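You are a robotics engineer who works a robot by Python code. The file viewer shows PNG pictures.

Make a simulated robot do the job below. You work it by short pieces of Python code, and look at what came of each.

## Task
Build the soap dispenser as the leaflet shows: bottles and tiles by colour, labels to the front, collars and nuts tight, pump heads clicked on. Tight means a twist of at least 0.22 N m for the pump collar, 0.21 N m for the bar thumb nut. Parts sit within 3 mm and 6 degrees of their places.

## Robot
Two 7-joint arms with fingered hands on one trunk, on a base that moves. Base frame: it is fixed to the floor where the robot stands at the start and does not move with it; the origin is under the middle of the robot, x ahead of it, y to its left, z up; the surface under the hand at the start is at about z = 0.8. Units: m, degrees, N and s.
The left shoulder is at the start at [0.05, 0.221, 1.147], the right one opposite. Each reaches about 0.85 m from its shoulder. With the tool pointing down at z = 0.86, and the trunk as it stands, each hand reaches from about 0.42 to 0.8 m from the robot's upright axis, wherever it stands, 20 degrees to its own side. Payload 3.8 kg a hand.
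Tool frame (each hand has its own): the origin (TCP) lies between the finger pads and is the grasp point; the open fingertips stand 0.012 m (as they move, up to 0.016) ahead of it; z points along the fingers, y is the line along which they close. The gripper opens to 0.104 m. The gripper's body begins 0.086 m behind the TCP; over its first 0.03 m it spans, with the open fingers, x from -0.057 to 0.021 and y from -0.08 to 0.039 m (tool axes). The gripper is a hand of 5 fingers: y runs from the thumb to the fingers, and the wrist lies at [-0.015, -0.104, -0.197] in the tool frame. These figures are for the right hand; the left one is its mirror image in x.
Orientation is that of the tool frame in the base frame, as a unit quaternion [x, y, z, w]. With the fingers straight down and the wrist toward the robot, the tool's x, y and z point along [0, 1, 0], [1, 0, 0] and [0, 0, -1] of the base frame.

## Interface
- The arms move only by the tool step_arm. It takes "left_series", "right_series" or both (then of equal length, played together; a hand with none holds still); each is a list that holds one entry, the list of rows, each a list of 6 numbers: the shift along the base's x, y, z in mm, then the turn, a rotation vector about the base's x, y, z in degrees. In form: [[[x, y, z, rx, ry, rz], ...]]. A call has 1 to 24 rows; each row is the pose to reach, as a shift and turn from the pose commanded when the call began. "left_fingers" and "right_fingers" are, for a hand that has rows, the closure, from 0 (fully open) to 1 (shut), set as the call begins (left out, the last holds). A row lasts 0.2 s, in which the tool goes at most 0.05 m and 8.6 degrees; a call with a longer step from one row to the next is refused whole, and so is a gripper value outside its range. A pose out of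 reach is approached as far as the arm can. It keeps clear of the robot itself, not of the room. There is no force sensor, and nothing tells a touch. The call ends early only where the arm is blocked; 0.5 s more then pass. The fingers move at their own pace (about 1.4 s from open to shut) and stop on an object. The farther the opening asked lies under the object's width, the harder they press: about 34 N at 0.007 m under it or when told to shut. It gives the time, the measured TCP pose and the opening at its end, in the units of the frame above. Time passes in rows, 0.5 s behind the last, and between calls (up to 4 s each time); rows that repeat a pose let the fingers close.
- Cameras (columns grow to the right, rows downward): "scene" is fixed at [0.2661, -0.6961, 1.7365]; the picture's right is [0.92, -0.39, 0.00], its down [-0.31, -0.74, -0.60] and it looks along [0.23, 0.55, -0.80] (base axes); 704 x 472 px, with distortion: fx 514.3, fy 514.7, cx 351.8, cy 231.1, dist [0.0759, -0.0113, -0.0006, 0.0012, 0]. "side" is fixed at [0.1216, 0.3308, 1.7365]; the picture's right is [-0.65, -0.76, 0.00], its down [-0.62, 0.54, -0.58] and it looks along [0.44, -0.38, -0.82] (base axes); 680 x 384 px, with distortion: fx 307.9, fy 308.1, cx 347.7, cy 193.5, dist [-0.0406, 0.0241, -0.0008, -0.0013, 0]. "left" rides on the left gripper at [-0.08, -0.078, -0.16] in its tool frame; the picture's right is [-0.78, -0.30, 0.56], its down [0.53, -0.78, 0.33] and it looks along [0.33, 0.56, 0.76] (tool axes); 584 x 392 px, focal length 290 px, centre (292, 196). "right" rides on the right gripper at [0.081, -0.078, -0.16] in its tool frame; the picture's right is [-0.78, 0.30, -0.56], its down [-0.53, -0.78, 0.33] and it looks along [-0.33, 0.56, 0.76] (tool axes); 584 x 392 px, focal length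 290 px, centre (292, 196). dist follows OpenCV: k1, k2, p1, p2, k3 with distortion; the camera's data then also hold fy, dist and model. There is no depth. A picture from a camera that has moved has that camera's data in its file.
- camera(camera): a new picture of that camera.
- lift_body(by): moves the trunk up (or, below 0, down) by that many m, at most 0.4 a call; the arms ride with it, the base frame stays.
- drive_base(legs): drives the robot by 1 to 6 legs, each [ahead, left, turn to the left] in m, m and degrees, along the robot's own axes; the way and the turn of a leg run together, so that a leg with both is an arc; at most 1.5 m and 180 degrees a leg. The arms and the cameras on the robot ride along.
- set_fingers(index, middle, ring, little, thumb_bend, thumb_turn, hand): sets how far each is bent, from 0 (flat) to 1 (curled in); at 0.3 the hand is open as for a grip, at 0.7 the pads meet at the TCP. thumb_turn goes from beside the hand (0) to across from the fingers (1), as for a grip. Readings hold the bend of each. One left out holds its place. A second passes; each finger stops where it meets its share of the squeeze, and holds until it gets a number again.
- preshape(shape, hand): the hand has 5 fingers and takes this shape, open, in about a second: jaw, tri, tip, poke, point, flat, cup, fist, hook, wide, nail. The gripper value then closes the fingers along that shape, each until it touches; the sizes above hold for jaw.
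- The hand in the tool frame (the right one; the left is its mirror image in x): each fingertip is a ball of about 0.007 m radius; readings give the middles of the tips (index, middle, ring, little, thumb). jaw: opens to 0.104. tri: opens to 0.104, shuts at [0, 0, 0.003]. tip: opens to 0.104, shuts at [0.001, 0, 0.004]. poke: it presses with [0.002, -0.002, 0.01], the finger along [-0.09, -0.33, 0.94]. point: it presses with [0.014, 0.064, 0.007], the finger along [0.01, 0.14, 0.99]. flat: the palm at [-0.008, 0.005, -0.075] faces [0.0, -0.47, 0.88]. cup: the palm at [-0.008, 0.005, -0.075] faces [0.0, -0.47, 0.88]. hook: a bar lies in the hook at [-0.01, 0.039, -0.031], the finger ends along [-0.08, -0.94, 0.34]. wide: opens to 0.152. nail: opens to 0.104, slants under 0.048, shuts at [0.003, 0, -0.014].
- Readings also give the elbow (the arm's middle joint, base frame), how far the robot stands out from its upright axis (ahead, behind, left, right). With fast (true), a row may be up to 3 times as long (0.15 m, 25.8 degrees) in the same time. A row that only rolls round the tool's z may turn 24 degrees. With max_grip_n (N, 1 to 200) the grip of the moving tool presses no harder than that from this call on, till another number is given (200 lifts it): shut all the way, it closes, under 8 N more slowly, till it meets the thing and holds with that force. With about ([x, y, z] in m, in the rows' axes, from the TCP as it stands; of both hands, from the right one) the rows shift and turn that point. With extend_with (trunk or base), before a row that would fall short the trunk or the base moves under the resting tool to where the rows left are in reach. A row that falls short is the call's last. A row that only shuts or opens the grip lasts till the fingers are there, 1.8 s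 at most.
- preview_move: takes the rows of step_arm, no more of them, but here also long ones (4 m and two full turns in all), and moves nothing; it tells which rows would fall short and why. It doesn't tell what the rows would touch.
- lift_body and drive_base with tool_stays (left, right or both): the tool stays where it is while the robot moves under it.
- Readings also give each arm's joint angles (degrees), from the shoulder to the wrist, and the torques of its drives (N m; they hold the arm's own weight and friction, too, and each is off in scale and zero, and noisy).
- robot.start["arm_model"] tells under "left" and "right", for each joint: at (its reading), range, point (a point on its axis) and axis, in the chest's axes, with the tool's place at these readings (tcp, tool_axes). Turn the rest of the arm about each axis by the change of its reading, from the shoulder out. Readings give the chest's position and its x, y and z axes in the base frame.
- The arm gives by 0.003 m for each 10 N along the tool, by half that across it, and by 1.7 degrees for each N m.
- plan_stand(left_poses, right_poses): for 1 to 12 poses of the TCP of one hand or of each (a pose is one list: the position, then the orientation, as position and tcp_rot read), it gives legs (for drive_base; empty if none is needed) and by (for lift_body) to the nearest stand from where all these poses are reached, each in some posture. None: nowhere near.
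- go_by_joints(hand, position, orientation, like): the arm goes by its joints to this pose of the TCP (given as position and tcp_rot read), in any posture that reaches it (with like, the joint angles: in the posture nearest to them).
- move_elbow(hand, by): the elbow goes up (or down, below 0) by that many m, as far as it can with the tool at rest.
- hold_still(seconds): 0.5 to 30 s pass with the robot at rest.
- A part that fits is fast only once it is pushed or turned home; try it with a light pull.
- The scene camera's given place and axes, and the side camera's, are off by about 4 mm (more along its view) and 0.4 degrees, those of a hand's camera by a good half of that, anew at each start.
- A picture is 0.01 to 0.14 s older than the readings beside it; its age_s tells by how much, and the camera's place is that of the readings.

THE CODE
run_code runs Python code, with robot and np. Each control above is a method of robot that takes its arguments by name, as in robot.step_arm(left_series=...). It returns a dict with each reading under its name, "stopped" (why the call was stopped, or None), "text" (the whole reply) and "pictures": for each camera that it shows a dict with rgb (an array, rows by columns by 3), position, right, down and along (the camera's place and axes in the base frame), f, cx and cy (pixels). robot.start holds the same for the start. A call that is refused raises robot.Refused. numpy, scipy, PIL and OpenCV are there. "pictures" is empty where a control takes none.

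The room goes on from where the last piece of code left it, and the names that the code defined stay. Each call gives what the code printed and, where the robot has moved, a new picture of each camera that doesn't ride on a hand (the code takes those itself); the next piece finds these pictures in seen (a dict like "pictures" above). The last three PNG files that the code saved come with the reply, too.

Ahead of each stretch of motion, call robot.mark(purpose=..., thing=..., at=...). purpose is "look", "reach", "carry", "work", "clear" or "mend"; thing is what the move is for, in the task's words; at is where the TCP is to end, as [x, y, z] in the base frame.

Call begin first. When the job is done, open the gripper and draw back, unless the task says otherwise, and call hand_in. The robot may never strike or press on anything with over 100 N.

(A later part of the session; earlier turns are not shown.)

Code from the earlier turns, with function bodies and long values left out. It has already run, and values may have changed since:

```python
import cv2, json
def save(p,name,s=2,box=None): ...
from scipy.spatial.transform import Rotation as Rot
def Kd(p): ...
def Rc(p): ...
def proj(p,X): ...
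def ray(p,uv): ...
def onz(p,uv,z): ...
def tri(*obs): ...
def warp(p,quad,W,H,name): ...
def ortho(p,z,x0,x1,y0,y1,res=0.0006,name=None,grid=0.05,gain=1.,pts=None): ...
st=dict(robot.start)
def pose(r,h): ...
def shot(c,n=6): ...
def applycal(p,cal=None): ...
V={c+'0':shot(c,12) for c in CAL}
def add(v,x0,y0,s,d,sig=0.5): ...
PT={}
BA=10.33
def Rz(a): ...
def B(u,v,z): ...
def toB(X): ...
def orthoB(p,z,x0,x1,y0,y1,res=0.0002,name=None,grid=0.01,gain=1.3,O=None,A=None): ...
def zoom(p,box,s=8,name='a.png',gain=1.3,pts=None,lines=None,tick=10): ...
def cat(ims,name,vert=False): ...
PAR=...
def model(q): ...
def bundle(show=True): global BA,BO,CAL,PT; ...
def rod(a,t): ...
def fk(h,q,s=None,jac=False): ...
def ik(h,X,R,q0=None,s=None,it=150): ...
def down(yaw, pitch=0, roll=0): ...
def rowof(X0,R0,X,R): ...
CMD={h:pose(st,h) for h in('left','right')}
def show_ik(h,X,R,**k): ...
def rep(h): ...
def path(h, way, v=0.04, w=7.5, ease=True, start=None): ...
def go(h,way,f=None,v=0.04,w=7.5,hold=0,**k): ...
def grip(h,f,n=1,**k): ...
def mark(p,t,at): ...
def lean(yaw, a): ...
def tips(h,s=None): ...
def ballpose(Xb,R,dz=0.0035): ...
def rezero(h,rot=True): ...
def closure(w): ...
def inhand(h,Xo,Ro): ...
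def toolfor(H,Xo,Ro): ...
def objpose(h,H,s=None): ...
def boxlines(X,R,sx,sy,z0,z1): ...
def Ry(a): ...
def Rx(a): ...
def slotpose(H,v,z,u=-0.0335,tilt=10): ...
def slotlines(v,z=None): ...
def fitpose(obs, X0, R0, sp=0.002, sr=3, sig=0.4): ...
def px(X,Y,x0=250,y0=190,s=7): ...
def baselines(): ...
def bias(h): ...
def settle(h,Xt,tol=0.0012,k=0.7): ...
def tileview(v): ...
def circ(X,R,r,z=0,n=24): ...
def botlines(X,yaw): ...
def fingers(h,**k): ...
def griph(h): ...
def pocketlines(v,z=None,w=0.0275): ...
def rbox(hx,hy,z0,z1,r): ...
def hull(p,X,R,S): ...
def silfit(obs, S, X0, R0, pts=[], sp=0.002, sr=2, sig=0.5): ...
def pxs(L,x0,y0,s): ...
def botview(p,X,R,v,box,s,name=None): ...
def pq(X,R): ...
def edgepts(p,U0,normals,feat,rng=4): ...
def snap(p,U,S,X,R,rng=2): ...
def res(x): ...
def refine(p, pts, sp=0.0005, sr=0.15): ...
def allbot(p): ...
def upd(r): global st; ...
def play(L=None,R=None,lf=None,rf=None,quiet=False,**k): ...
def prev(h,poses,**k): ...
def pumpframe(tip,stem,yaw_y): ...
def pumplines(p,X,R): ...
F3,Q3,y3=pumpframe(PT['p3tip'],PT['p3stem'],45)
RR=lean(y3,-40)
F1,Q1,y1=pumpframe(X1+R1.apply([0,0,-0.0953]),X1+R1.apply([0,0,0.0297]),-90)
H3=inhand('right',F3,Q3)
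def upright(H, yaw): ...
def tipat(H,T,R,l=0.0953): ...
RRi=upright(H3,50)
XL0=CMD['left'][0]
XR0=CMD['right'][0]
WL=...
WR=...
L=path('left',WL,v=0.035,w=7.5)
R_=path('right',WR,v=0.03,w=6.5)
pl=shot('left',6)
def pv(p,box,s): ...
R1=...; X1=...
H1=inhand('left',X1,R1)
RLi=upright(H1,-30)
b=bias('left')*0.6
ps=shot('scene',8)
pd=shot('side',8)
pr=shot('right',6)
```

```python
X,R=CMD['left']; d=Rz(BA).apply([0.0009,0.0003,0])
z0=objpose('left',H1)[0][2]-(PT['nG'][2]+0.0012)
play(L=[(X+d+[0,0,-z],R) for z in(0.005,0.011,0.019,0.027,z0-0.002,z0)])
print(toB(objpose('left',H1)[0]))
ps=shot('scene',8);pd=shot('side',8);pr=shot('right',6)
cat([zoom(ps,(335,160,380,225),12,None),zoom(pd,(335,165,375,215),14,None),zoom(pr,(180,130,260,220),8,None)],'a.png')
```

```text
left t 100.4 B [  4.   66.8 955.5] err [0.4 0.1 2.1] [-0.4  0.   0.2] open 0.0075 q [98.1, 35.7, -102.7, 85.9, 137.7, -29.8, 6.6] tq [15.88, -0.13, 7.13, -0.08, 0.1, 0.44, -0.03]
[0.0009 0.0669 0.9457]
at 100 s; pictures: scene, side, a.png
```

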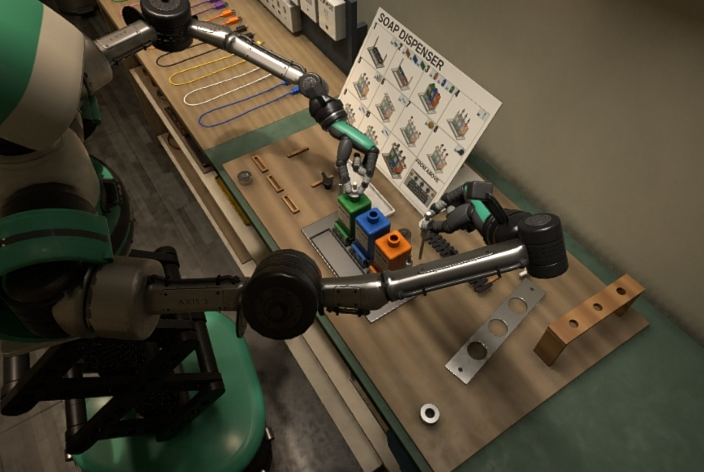

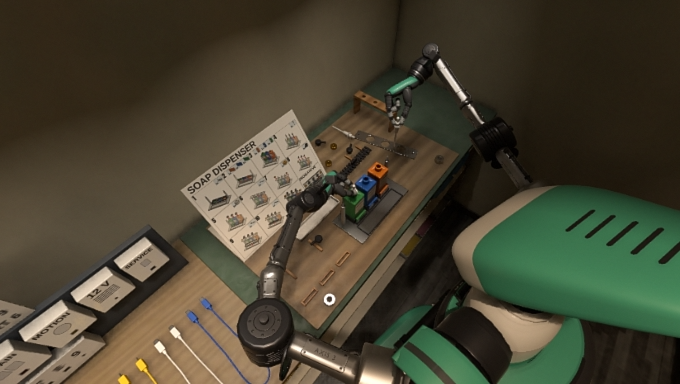

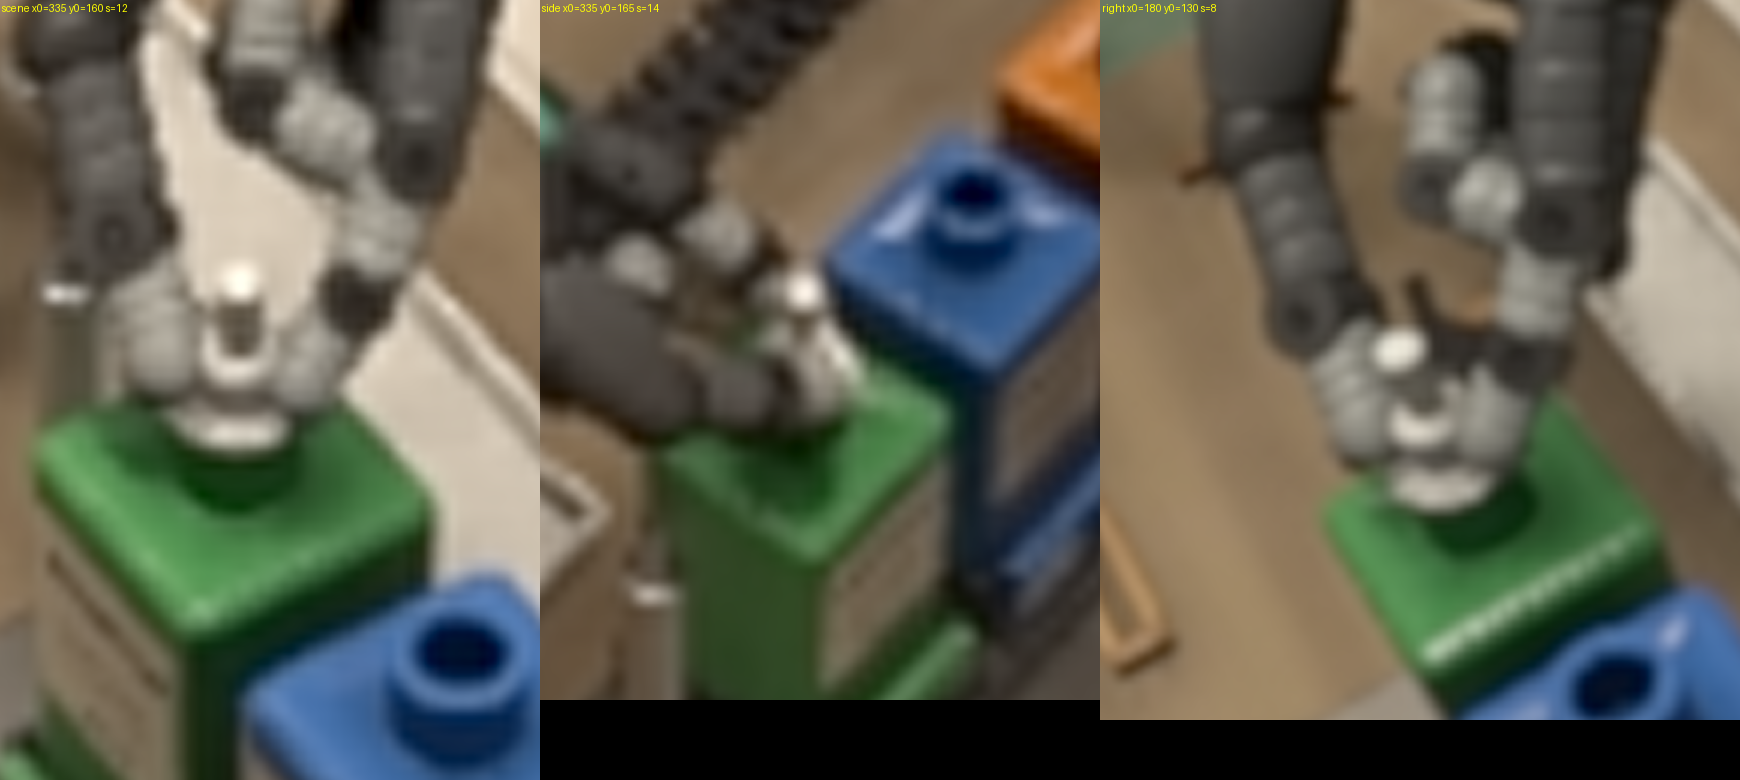

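```python
C3=PT['col3'].copy()
for y in(-30,-50,-70,-90):
    print(y,end=' ');prev('left',[(CMD['left'][0]+[0,0,0.05],CMD['left'][1]),(C3+[0.04,-0.03,0.13],down(y)),(C3+[0,0,0.06],down(y)),(C3+[0,0,-0.004],down(y))])
mark('clear','left pump',CMD['left'][0]+[0,0.03,0.05])
grip('left',0.68)
X,R=CMD['left']
mark('carry','pump for the blue bottle',tipat(H3,PT['nB']-[0,0,0.094],RRi)[0])
L=path('left',[(X+R.apply([0,0,-0.025])+[0,0,0.008],R),(X+R.apply([0,0,-0.06])+[-0.01,0.02,0.02],R),(C3+[0.06,-0.04,0.16],lean(-55,-12)),(C3+[0.01,-0.005,0.085],down(-60))],v=0.035)
R_=[CMD['right']]*3+path('right',[tipat(H3,PT['nB']+[0.0,-0.01,0.024],RRi),tipat(H3,PT['nB']+[0,0,0.012],RRi)],v=0.025)
play(L=L,R=R_)
pl=shot('left',6);pr=shot('right',6);ps=shot('scene',8);pd=shot('side',8)
def pv(p,box,s,H=None):
    return zoom(p,box,s,None,gain=1.6,lines=pumplines(p,*objpose('right',H or H3))+[circ(PT[k],Rz(0),0.0075) for k in('nG','nB','nO')])
cat([pv(ps,(335,135,410,240),9),pv(pd,(335,140,400,210),13)],'a.png')
cat([pv(pl,(200,0,584,392),2.5),pv(pr,(184,130,384,392),3.5)],'b.png')
```

```text
-30 left hand would fall short: row 3, 4 (row 3: joint 4 at its end (1 is at the shoulder); short by 0.045 m and 0.0 degrees; another posture of the arm reaches the last pose; with extend_with the robot looks for a place from which the rows are in reach)
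-50 every row is in reach
-70 every row is in reach
-90 every row is in reach
left t 102.1 B [  3.5  67.1 952.5] err [-0.1  0.3 -0.9] [-0.4  0.1  0.2] open 0.0335 q [97.9, 35.6, -102.8, 85.8, 137.6, -29.8, 6.6] tq [17.97, -0.59, 8.37, -0.45, 0.47, 0.7, 0.07]
left t 105.3 B [-125.8  338.5  912. ] err [-1.  -0.6 -0.8] [-0.1  0.6  0.1] open 0.0334 q [112.6, 89.1, -112.5, 135.8, 95.2, -48.7, -17.2] tq [8.51, -2.29, 7.36, 0.23, 0.33, 0.7, 0.12]
right t 105.3 B [   1.1   -0.3 1063.9] err [-1.7  1.   0.6] [-0.  -0.2 -0.2] open 0.0101 q [73.1, 27.3, -29.9, 65.1, 99.1, -97.3, -2.6] tq [12.69, 2.84, 6.29, 7.25, 0.68, 0.76, 0.14]
at 105 s; pictures: scene, side, a.png, b.png
```

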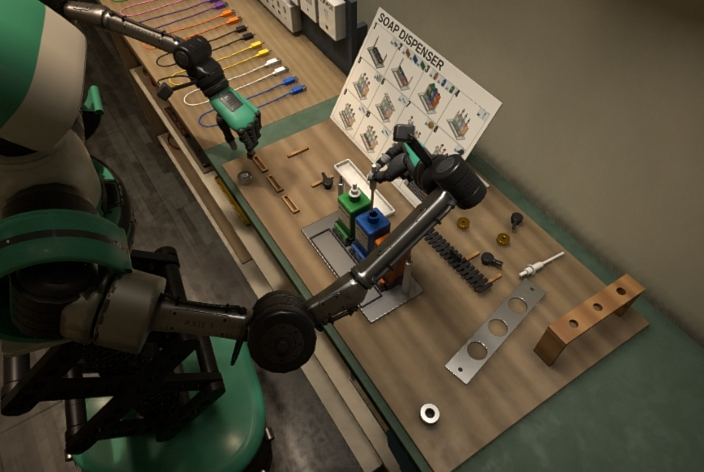

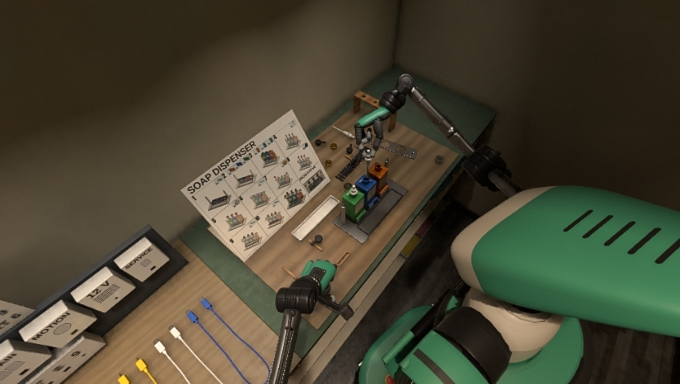

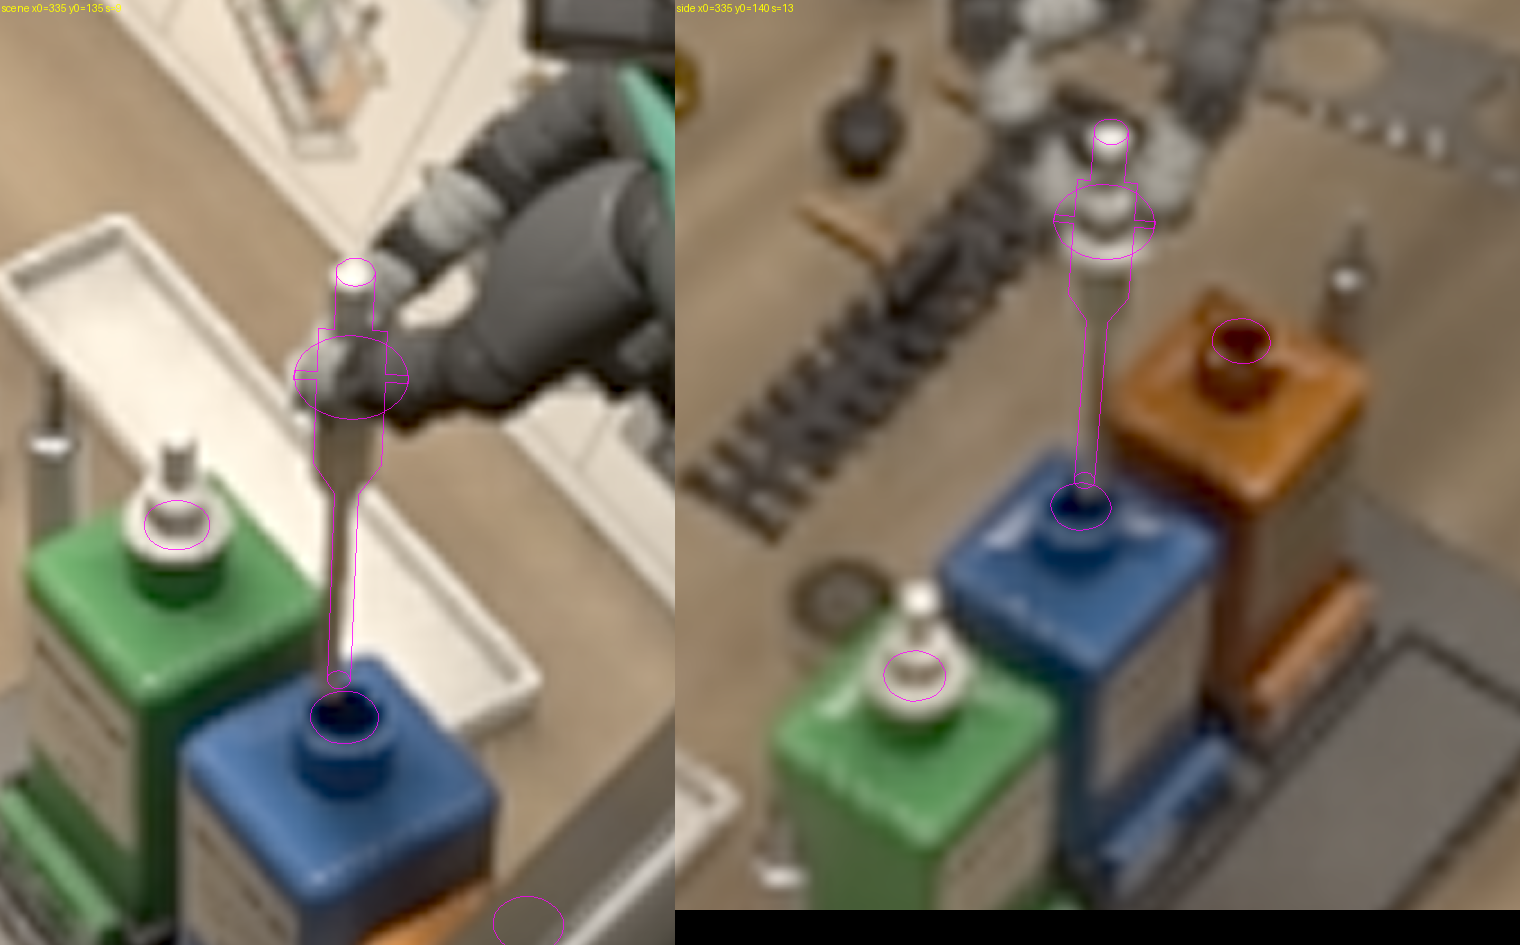

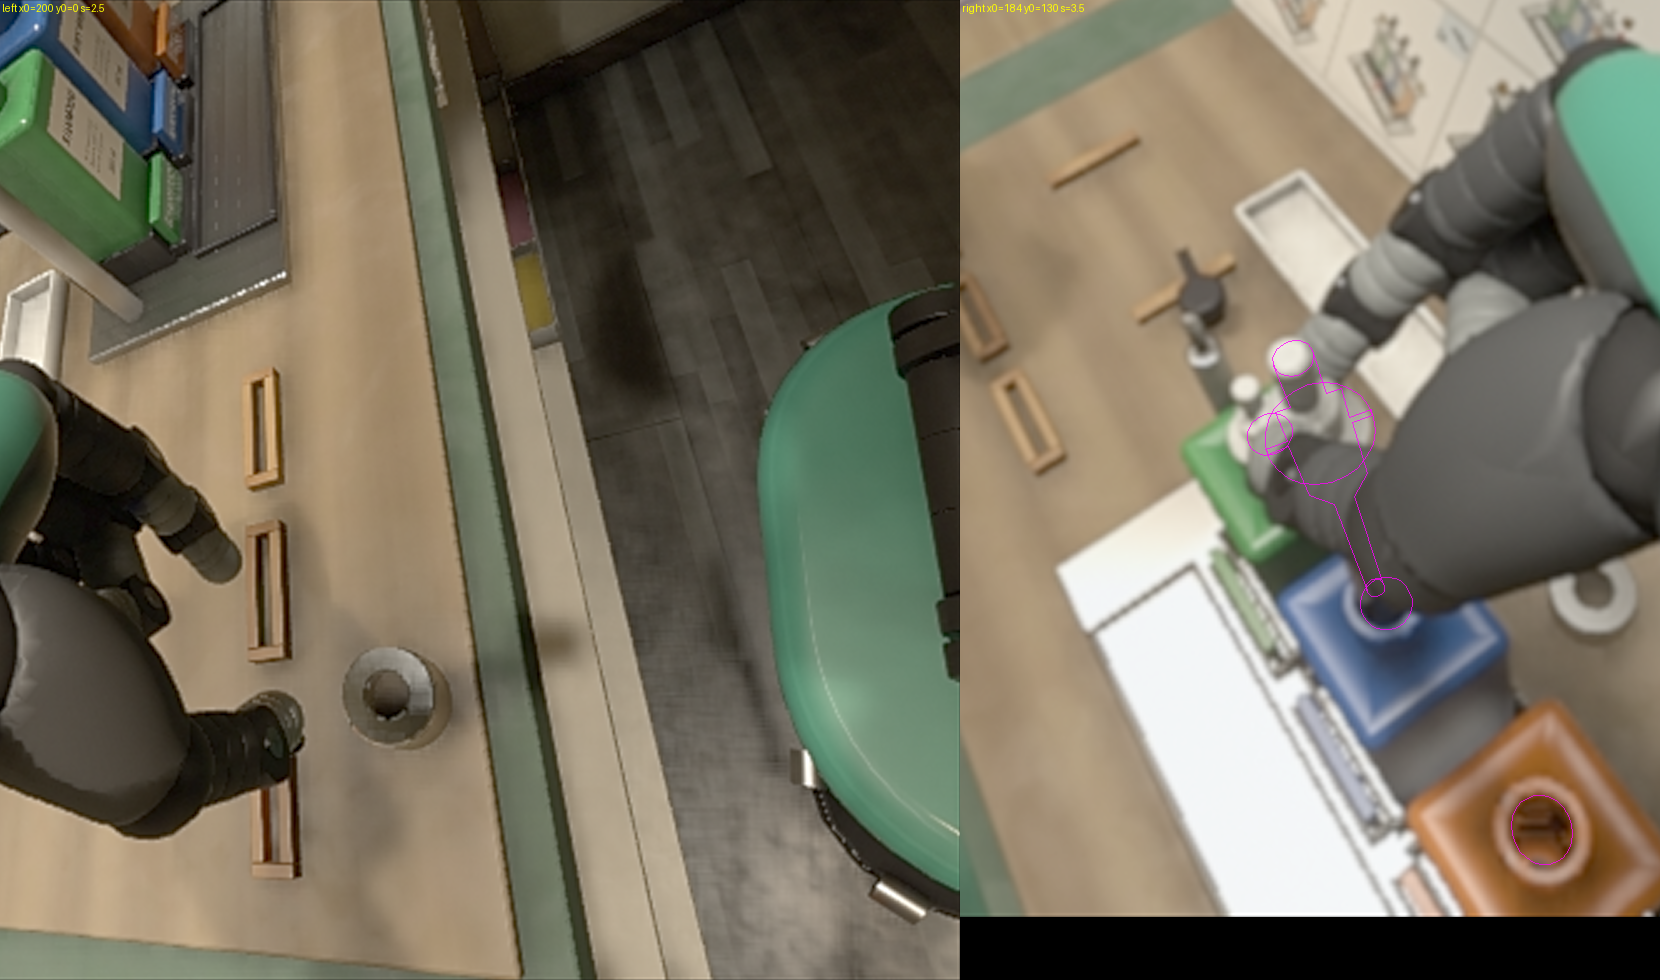

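```python
X1,R1=fitpose([(ps,[0,0,0.0297],px(351,274,335,135,9)),(pd,[0,0,0.0297],px(435,137,335,140,13)),(pr,[0,0,0.0297],px(332,358,184,130,3.5)),(ps,[0,0,-0.0953],px(331,690,335,135,9)),(ps,[0,0,-0.05],px(338,560,335,135,9)),(pd,[0,0,-0.0953],px(413,490,335,140,13)),(pd,[0,0,0],px(430,230,335,140,13))],*objpose('right',H3),sp=0.003,sr=[3,3,.01],sig=0.6)
print(toB(X1),toB(X1+R1.apply([0,0,-0.0953])))
H3=inhand('right',X1,R1); RRi=upright(H3,50)
b=bias('right')*0.6
go('right',[(tipat(H3,PT['nB']+[0,0,z],RRi)[0]+b,RRi) for z in(0.005,-0.062)],v=0.014)
ps=shot('scene',8);pd=shot('side',8)
print(toB(objpose('right',H3)[0]))
cat([pv(ps,(350,170,400,235),12),pv(pd,(350,150,390,200),15)],'a.png')
for z in(0.15,0.25,0.35):print(onz(pl,px(760,470,200,0,2.5),z),onz(pl,px(800,790,200,0,2.5),z))
```

```text
fit [-0.9  0.  -1.8] [-1.5  0.  -0. ] res px [ 0.1  0.1 -0.2  0.3 -0.   0.2  0.   0.2  0.  -1.   0.5 -0.2 -0.1 -0. ]
[-0.0015  0.0024  1.0501] [-0.0031  0.0008  0.9549]
right t 106.9 B [  3.7  -1.4 990.8] err [-0.5  1.8  0.1] [ 0.1 -0.2 -0.1] open 0.0101 q [65.0, 27.6, -29.4, 65.4, 97.6, -92.8, -10.2] tq [12.28, 3.28, 6.44, 8.24, 0.73, 0.74, 0.14]
[0.0014 0.0016 0.977 ]
[ 0.2251 -0.1303  0.15  ] [0.2183 0.197  0.15  ]
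[ 0.2288 -0.0922  0.25  ] [0.2226 0.1995 0.25  ]
[ 0.2324 -0.054   0.35  ] [0.227  0.2021 0.35  ]
at 107 s; pictures: scene, side, a.png
```

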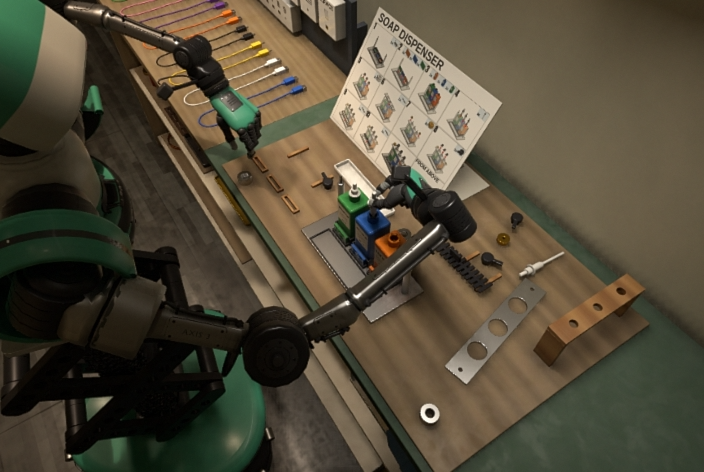

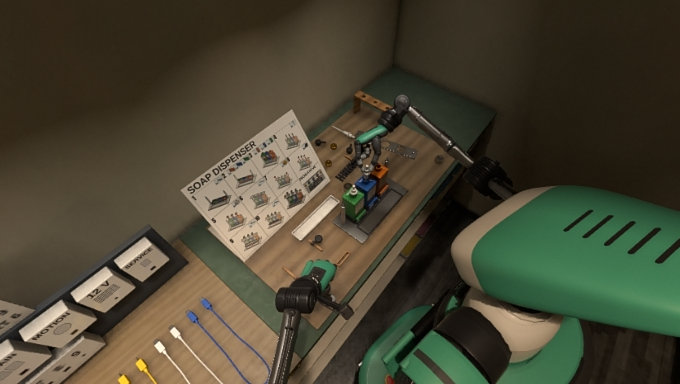

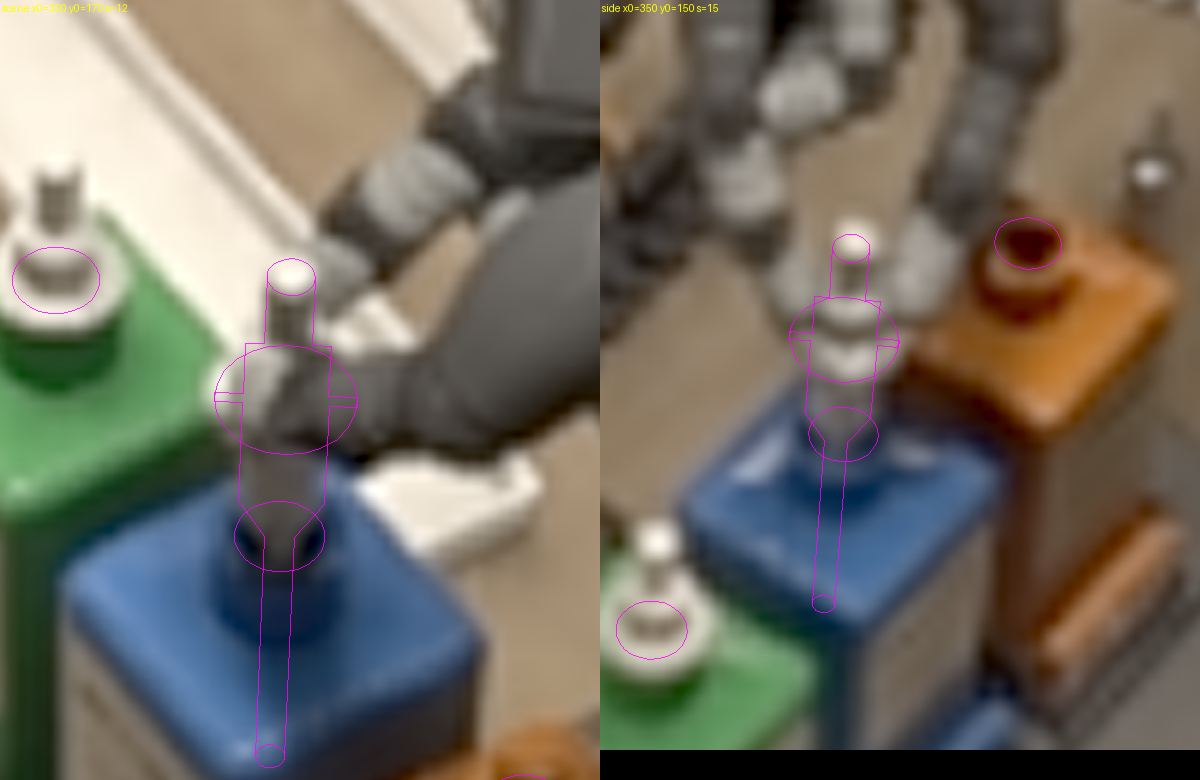

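```python
X,R=CMD['right']; d=Rz(BA).apply([-0.0004,-0.001,0])
z0=objpose('right',H3)[0][2]-(PT['nB'][2]+0.0012)
play(R=[(X+d+[0,0,-z],R) for z in(0.005,0.011,0.018,0.025,z0-0.002,z0+0.0005)])
print(toB(objpose('right',H3)[0]))
ps=shot('scene',8);pd=shot('side',8)
cat([zoom(ps,(345,175,400,240),12,None),zoom(pd,(345,155,390,205),15,None)],'a.png')
```

```text
right t 108.3 B [  3.5  -3.1 958.8] err [-0.2  1.2  0.4] [ 0.1 -0.2 -0.1] open 0.0101 q [62.2, 27.4, -29.6, 64.2, 96.8, -91.4, -13.6] tq [12.17, 2.92, 6.21, 7.54, 0.67, 0.7, 0.1]
[ 0.0012 -0.0001  0.945 ]
at 108 s; pictures: scene, side, a.png
```

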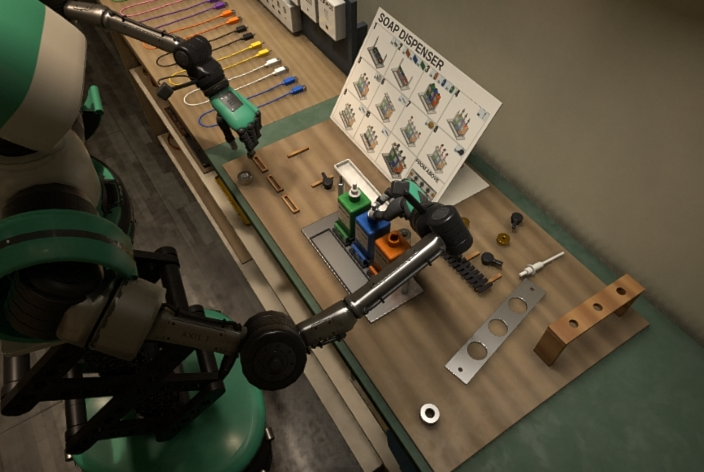

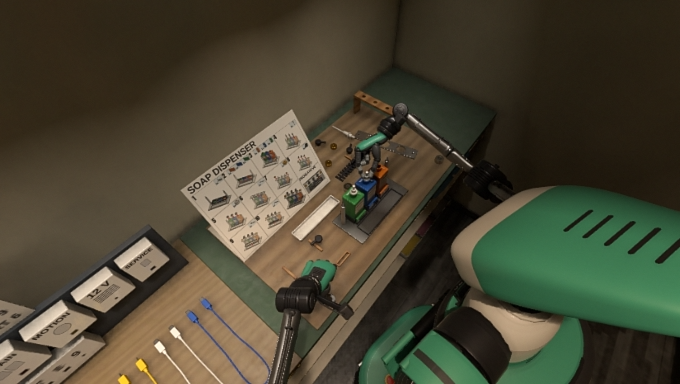

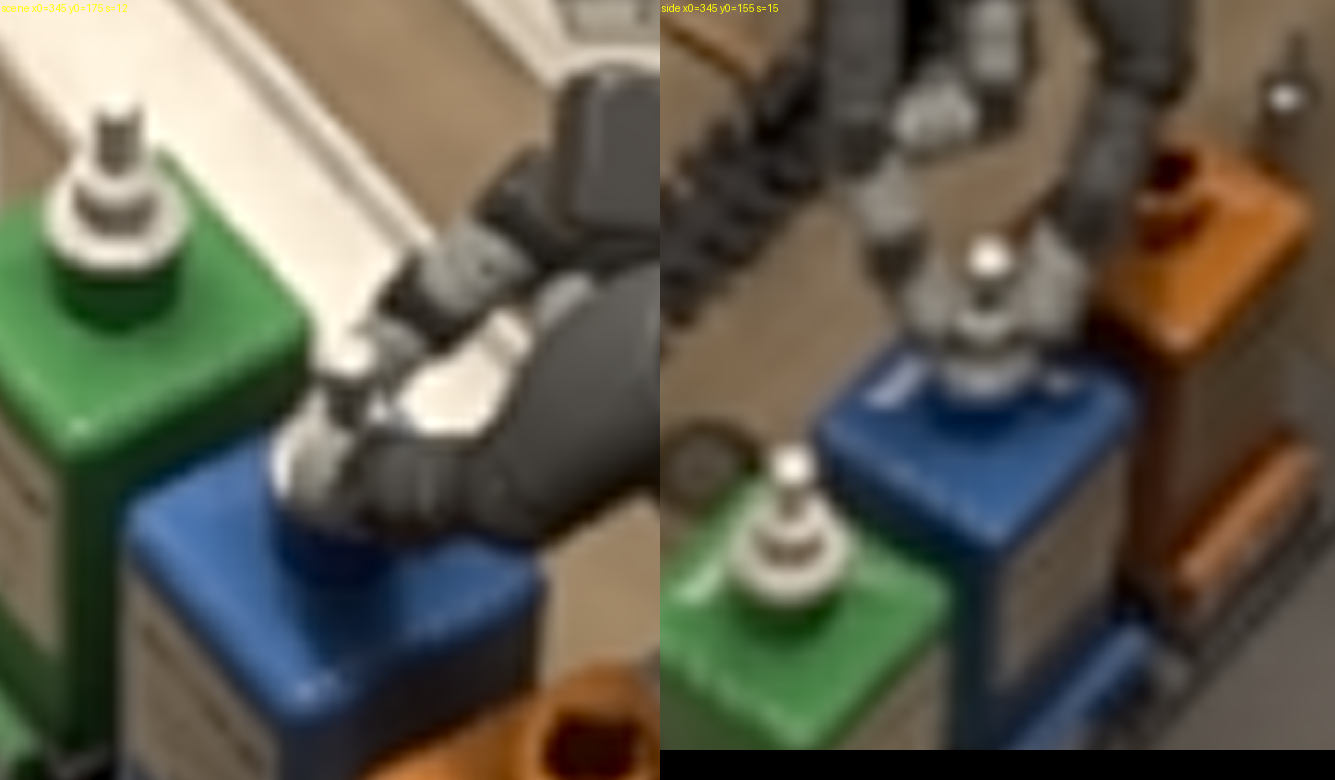

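```python
X,R=CMD['right']
play(R=[(X-[0,0,0.0015],R)])
mark('clear','pump in the blue bottle',X+R.apply([0,0,-0.06]))
grip('right',0.68)
c3=onz(pl,px(387,694,200,0,2.5),0.8275);print(c3,C3)
C3=np.array([*(C3[:2]*0.5+c3[:2]*0.5),0.8275])
mark('reach','collar for the green bottle',C3-[0,0,0.003])
upd(robot.preshape(shape='tri',hand='left'));print(st['left_fingertips'],st['left_bend'])
X,R=CMD['right']
R_=path('right',[(X+R.apply([0,0,-0.025])+[0,0,0.012],R),(X+R.apply([0,0,-0.06])+[0.0,-0.01,0.035],R),(np.array([0.66,-0.27,1.02]),lean(62,15))],v=0.03,w=6)
L=path('left',[(C3+[0,0,0.02],down(-62))],v=0.015)
play(L=L,R=R_,lf=0.45)
print(st['left_fingertips'])
pl=shot('left',6)
def collines(X,R=None,r=0.0175,h=0.017,ri=0.0075):
    R=R or Rz(0); return [circ(X,R,r),circ(X,R,r,-h),circ(X,R,ri)]
zoom(pl,(220,160,400,330),5,'a.png',gain=1.8,lines=collines(C3),pts=tips('left'))
```

```text
right t 108.7 B [  4.8  -3.6 958. ] err [1.2 1.  1.1] [ 0.2 -0.3 -0.2] open 0.0101 q [62.2, 27.3, -29.6, 64.0, 96.8, -91.3, -13.7] tq [11.14, 2.74, 5.62, 7.13, 0.52, 0.63, 0.0]
right t 110.4 B [  4.5  -4.5 958.1] err [ 1.1 -0.   1.2] [ 0.1 -0.2 -0.2] open 0.0352 q [62.2, 27.3, -29.6, 64.0, 96.8, -91.3, -13.8] tq [12.17, 2.93, 6.13, 8.0, 0.73, 0.6, 0.16]
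[0.3581 0.2009 0.8275] [0.3579 0.2013 0.8278]
[[-0.0081, 0.0583, 0.0028], [0.0087, 0.0558, 0.0036], [0.0244, -0.0064, -0.0558], [0.036, -0.0074, -0.0627], [0.0004, -0.0588, 0.0023]] [0.31, 0.32, 0.95, 0.96, 0.33, 0.98]
NOTE right hand out of reach, approached as far as the arm can : row 7 (row 7: the arm is stretched; short by 0.007 m and 1.0 degrees)
Traceback (most recent call last):
  File "code72", line 13, in <module>
    play(L=L,R=R_,lf=0.45)
    ~~~~^^^^^^^^^^^^^^^^^^
  File "code57", line 29, in play
    raise RuntimeError('move ended early')
RuntimeError: move ended early
at 113 s; pictures: scene, side
```

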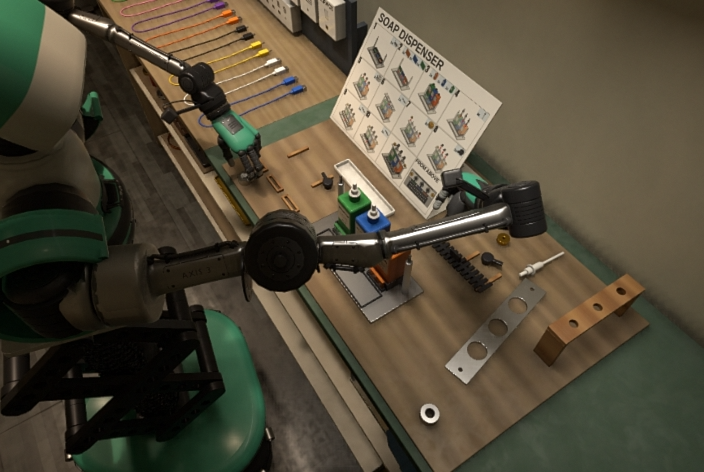

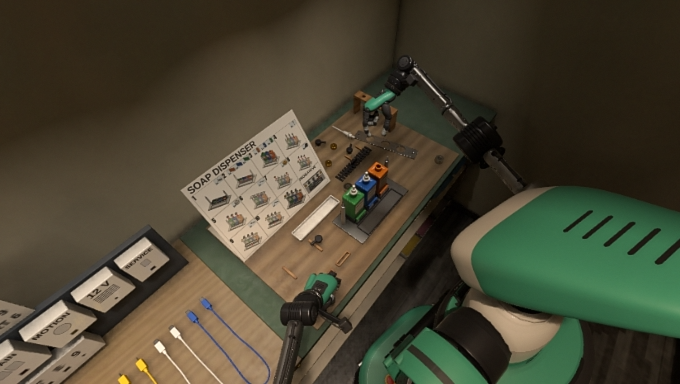

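```python
def resync(h):
    t=robot.preview_move(**{h+'_series':[[[0,0,0,0,0,0]]]})['text']
    T=np.array(json.loads(t.split('(base frame): ')[1].split('\n')[0]))
    X,R=pose(st,h); d=(T-tips(h)).mean(0); CMD[h]=(X+d,R); print(h,'resync',(d*1000).round(1))
def check(h,seq):
    s=seq if len(seq)<=24 else [seq[i] for i in np.linspace(0,len(seq)-1,24).round().astype(int)]
    t=robot.preview_move(**{h+'_series':[[rowof(*CMD[h],X,R) for X,R in s]]})['text'].split('\n')[0]
    if not t.startswith('every row'): raise RuntimeError('not moved: '+t)
_play=play
def play(L=None,R=None,**k):
    if 'extend_with' not in k:
        if L and len(L)>1: check('left',L)
        if R and len(R)>1: check('right',R)
    return _play(L=L,R=R,**k)
resync('left');resync('right');rep('left');rep('right')
print(st['left_fingertips'])
pl=shot('left',6)
def collines(X,R=None,r=0.0175,h=0.017,ri=0.0075):
    R=Rz(0) if R is None else R; return [circ(X,R,r),circ(X,R,r,-h),circ(X,R,ri)]
zoom(pl,(220,160,400,330),5,'a.png',gain=1.8,lines=collines(C3),pts=tips('left'))
```

```text
left resync [ 0.2 -2.2 -1.4]
right resync [ 2.9 -0.2 -0.3]
left t 113.2 B [-133.2  347.5  848.3] err [-0.2  2.2  1.4] [0. 0. 0.] open 0.0559 q [104.2, 88.3, -117.2, 133.4, 89.5, -39.6, -22.8] tq [7.48, -1.32, 6.53, 0.59, 0.19, 0.92, 0.01]
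right t 113.2 B [  54.4 -117.6 1027.2] err [-2.9  0.2  0.3] [0. 0. 0.] open 0.0353 q [98.2, 17.0, -39.4, 9.7, 86.2, -101.5, -50.6] tq [13.89, 1.56, 2.41, 8.43, 0.69, 0.26, 0.16]
[[-0.0091, 0.0353, 0.0036], [0.009, 0.0358, 0.0034], [0.0249, -0.0072, -0.0553], [0.0364, -0.0082, -0.0626], [0.001, -0.0366, 0.0029]]
at 113 s; pictures: scene, side, a.png
```

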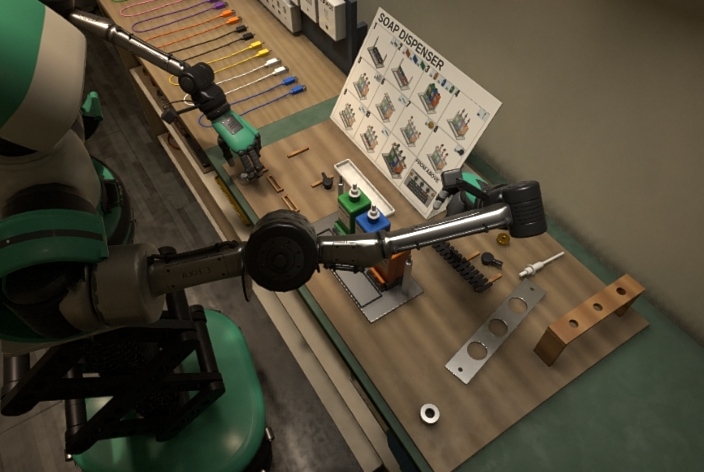

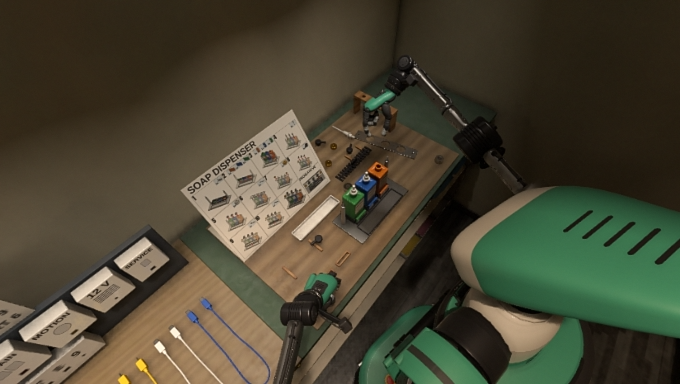

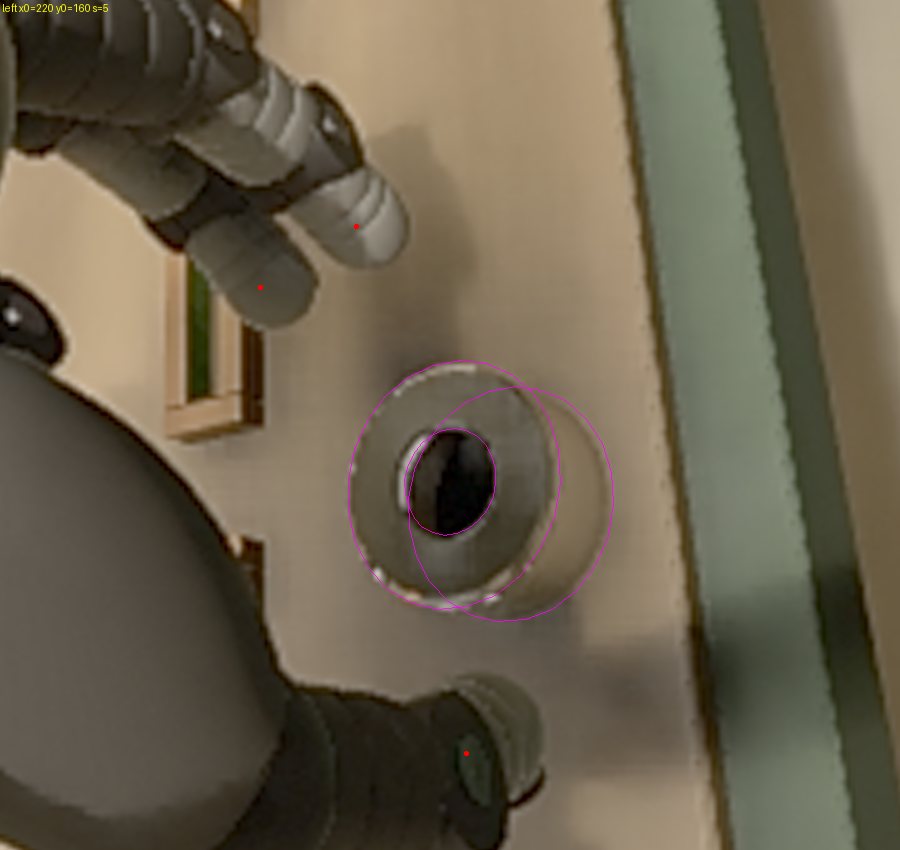

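```python
go('left',[(C3+[0,-0.001,-0.0045],down(-62))],v=0.012)
grip('left',1,max_grip_n=14)
print(st['left_fingertips'])
pl=shot('left',6)
zoom(pl,(220,160,400,330),5,'a.png',gain=1.8,lines=collines(C3),pts=tips('left'))
```

```text
left t 114.1 B [-134.1  345.4  824.3] err [-0.5  0.9  1.3] [-0.   0.1 -0.2] open 0.0559 q [101.3, 86.0, -118.7, 131.2, 87.7, -35.8, -23.4] tq [7.91, -1.05, 6.13, 0.93, 0.21, 0.87, 0.04]
left t 116.2 B [-134.2  345.5  824.2] err [-0.6  1.   1.2] [-0.   0.1 -0.2] open 0.0274 q [101.3, 86.1, -118.7, 131.2, 87.6, -35.8, -23.4] tq [8.92, -0.78, 6.7, 1.47, 0.22, 0.78, 0.05]
[[-0.0095, 0.0183, 0.0042], [0.0088, 0.0195, 0.0043], [0.0252, -0.0067, -0.0607], [0.0359, -0.0078, -0.0652], [-0.0002, -0.0222, 0.003]]
at 116 s; pictures: scene, side, a.png
```

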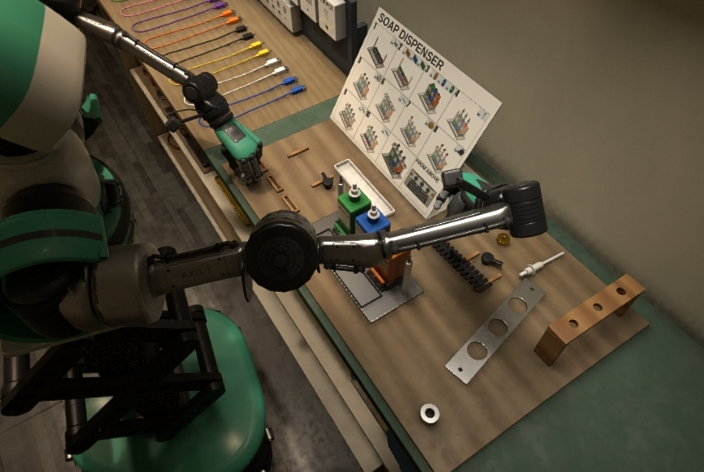

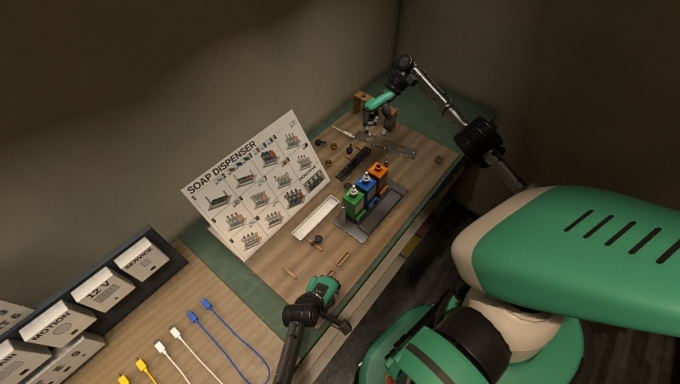

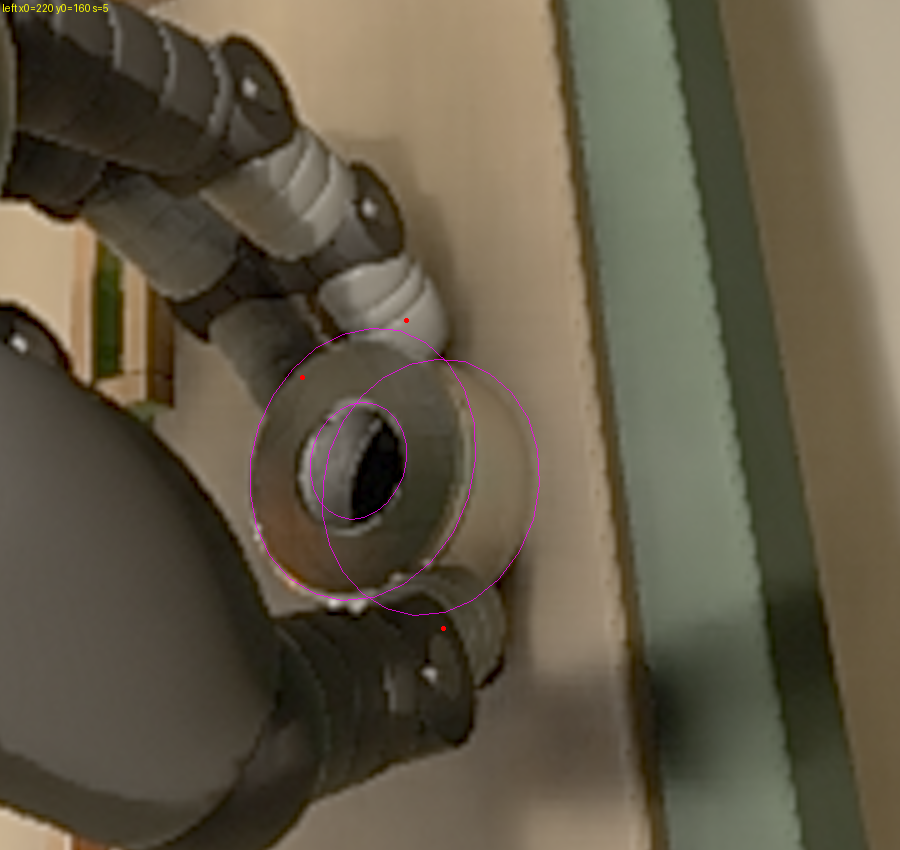

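```python
HC=(np.array([0.0003,-0.0005,-0.0033]),pose(st,'left')[1].inv()*Rz(0))
X,R=CMD['left']
mark('carry','collar for the green bottle',[0.54,0.13,1.02])
go('left',[(X+[0.003,0,0.04],R),(np.array([0.47,0.16,0.96]),down(-35)),(np.array([0.56,0.12,1.02]),down(-10))],v=0.04)
F2,Q2,y2=pumpframe(PT['p2tip'],PT['p2stem'],100);print(F2,y2)
RR=lean(y2,-42);XR=ballpose(F2+Q2.apply([0,0,0.008]),RR)+RR.apply([0,0.0005,0])
mark('reach','far pump',XR)
r=upd(robot.lift_body(by=-0.2,tool_stays='both'));print(st['chest position'],st['chest axes'],st['trunk travel left (down, up)'],st['stands out'])
resync('left');resync('right');rep('left');rep('right')
prev('right',[(XR+[-0.03,0,0.1],lean(90,-35)),(XR+[0,0,0.02],RR),(XR,RR)])
```

```text
left t 118.7 B [  53.1  230.9 1021.5] err [2.1 1.7 1.5] [-0.2 -0.1 -0.1] open 0.0271 q [121.9, 46.4, -106.6, 105.6, 76.6, -62.4, 54.4] tq [15.45, -1.52, 8.06, -2.1, -0.61, 0.63, 0.17]
[ 0.8375 -0.2877  0.8216] 98.21342533841269
NOTE right hand out of reach, approached as far as the arm can : row 1
[0.0151, -0.0009, 1.1403] [[0.988, 0.0, -0.1545], [0.0, 1.0, 0.0], [0.1545, 0.0, 0.988]] [-0.213, 0.243] [0.717, 0.316, 0.486, 0.423]
left resync [-0.4  0.9 -0.2]
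right resync [0.6 0.1 0.1]
left t 119.7 B [  53.3  230.7 1021.4] err [ 0.4 -0.9  0.2] [0. 0. 0.] open 0.0271 q [124.4, 46.6, -106.4, 106.1, 78.1, -63.4, 53.9] tq [15.52, -2.08, 7.63, -3.1, -0.62, 0.7, 0.04]
right t 119.7 B [  54.3 -118.5 1026.8] err [-0.6 -0.1 -0.1] [0. 0. 0.] open 0.0353 q [104.1, 14.2, -42.1, 1.1, 87.0, -102.1, -53.8] tq [13.92, 0.33, 1.27, 7.56, 0.61, 0.14, 0.11]
right hand would fall short: row 1, 2, 3 (row 1: the arm is stretched; short by 0.2 m and 66.0 degrees; the last pose is in reach with the trunk moved by -0.2 m; with extend_with the robot looks for a place from which the rows are in reach)
at 120 s; pictures: scene, side
```

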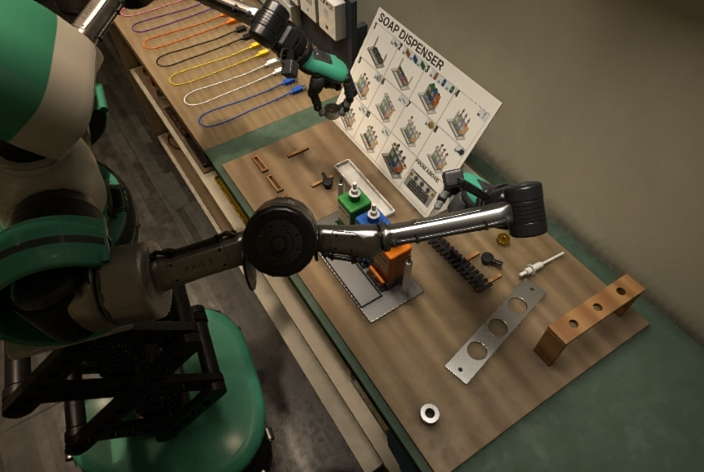

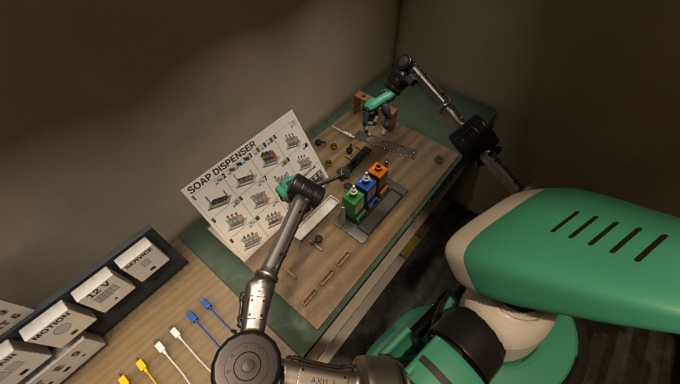

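```python
def stand(u,v,hd,dz=0):
    s=dict(st); O=B(u,v,0); bow=8.1+(-dz)*67
    s['chest position']=O+Rz(hd).apply([0.0116+(-dz)*0.36,0,1.1527+dz]); s['chest axes']=(Rz(hd)*Ry(bow)).as_matrix().T; return s
Q0={'left':[60,30,-50,100,40,-80,30],'right':[60,30,-50,100,40,-80,30]}
def ok(h,X,R,s):
    q,e,a,el=ik(h,np.asarray(X),R,q0=Q0[h],s=s,it=40); return e<0.001 and a<0.3,q
def yawrange(h,X,s): return ''.join('#' if ok(h,X,down(BA+y),s)[0] else '.' for y in range(-150,151,15))
for u,v,hd,dz in((-0.475,0.08,10.3,-0.012),(-0.475,0.08,10.3,-0.08),(-0.475,0.15,10.3,-0.08)):
    s=stand(u,v,hd,dz);print(u,v,hd,dz)
    print(' pump2',[ok('right',XR+[0,0,z],RR,s) for z in(0,0.05)])
    print(' head3',[ok('right',[0.89,-0.16,0.825],down(30,pp),s)[0] for pp in(0,15,30,45)],'nut2',[ok('right',[0.83,-0.197,0.82],down(yy),s)[0] for yy in(-20,10,40)])
    for h,vv in(('left',0.12),('left',0.0675),('left',0),('right',0),('right',-0.0675),('right',-0.12)): print(' ',h,vv,yawrange(h,B(0,vv,0.943),s))
    for h in('left','right'): print('  tray',h,yawrange(h,B(-0.07,0,0.83),s))
print(onz(V['side0'],(494,112),0.808),onz(V['side0'],(398,66),0.808),toB(onz(V['side0'],(494,112),0.808)),toB(onz(V['scene0'],(211,150),0.808)))
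```

```text
-0.475 0.08 10.3 -0.012
 pump2 [(np.True_, array([  62.4122,   37.9155,  -42.4893,   50.8056,   98.9241,  -54.0772,
       -116.8471])), (np.True_, array([  64.9357,   40.6302,  -41.731 ,   56.4134,   96.3029,  -57.2235,
       -109.9409]))]
 head3 [np.False_, np.False_, np.True_, np.True_] nut2 [np.True_, np.True_, np.True_]
  left 0.12 ###################..
  left 0.0675 ###################..
  left 0 ##################...
  right 0 ..###################
  right -0.0675 ..###################
  right -0.12 ..###################
  tray left ################.....
  tray right .....################
-0.475 0.08 10.3 -0.08
 pump2 [(np.True_, array([  66.0619,   46.4033,  -40.0977,   67.4662,   95.567 ,  -57.3028,
       -103.4875])), (np.True_, array([ 69.997 ,  47.0266, -38.4806,  69.4726,  93.5662, -61.9688,
       -98.7555]))]
 head3 [np.False_, np.True_, np.True_, np.True_] nut2 [np.True_, np.True_, np.True_]
  left 0.12 ###################..
  left 0.0675 ###################..
  left 0 ##################...
  right 0 ..###################
  right -0.0675 ..###################
  right -0.12 .####################
  tray left #################....
  tray right ...##################
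-0.475 0.15 10.3 -0.08
 pump2 [(np.True_, array([  67.8571,   46.6716,  -35.7272,   55.9686,   99.2883,  -64.1255,
       -114.8144])), (np.True_, array([  71.8594,   47.7095,  -34.7479,   58.3136,   97.1627,  -68.1144,
       -109.8013]))]
 head3 [np.False_, np.True_, np.True_, np.True_] nut2 [np.True_, np.True_, np.True_]
  left 0.12 ###################..
  left 0.0675 ##################...
  left 0 ###############......
  right 0 ..###################
  right -0.0675 .####################
  right -0.12 .####################
  tray left ###############......
  tray right ...#.####....########
[ 0.5281 -0.8958  0.808 ] [ 1.0665 -0.824   0.808 ] [-0.1618 -0.7643  0.808 ] [-0.16    0.4919  0.808 ]
at 120 s; pictures: none, as the robot has not moved
```

```python
r=upd(robot.drive_base(legs=[[0.060,-0.129,10.4]]))
print(st['robot x, y, heading'],toB([*st['robot x, y, heading'][:2],0]),st['chest position'])
resync('left');resync('right');rep('left');rep('right')
pl=shot('left',6);pr=shot('right',6);ps=shot('scene',6)
M=model(PAR)
pts=[M[k] for k in('studL','studR','plNL','plNR','plFL','plFR','frNL','frNR')]+[PT[k] for k in 'nO col1 nut1 nut2 barF barN p2stem p2tip leaf trFR trNR trFL trNL head1'.split()]
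zoom(pl,(0,0,584,392),3,'a.png',gain=1.5,pts=pts);zoom(pr,(0,0,584,392),3,'b.png',gain=1.5,pts=pts)
```

```text
[0.0725, -0.12, 10.5] [-0.4718  0.0804  0.    ] [0.089, -0.1187, 1.1406]
left resync [ 0.2 -0.7  0.2]
right resync [ 0.5  0.2 -0.8]
left t 121.6 B [  91.3  203.9 1021. ] err [-0.2  0.7 -0.2] [0. 0. 0.] open 0.0271 q [124.4, 46.6, -106.5, 106.0, 78.1, -63.6, 53.8] tq [15.95, -1.76, 8.16, -2.53, -0.42, 0.58, 0.13]
right t 121.6 B [ 156.4 -140.8 1027.7] err [-0.5 -0.2  0.8] [0. 0. 0.] open 0.0353 q [104.0, 14.2, -42.1, 1.2, 87.0, -102.1, -53.8] tq [14.12, 0.55, 1.44, 7.93, 0.67, 0.14, 0.16]
at 122 s; pictures: scene, side, a.png, b.png
```

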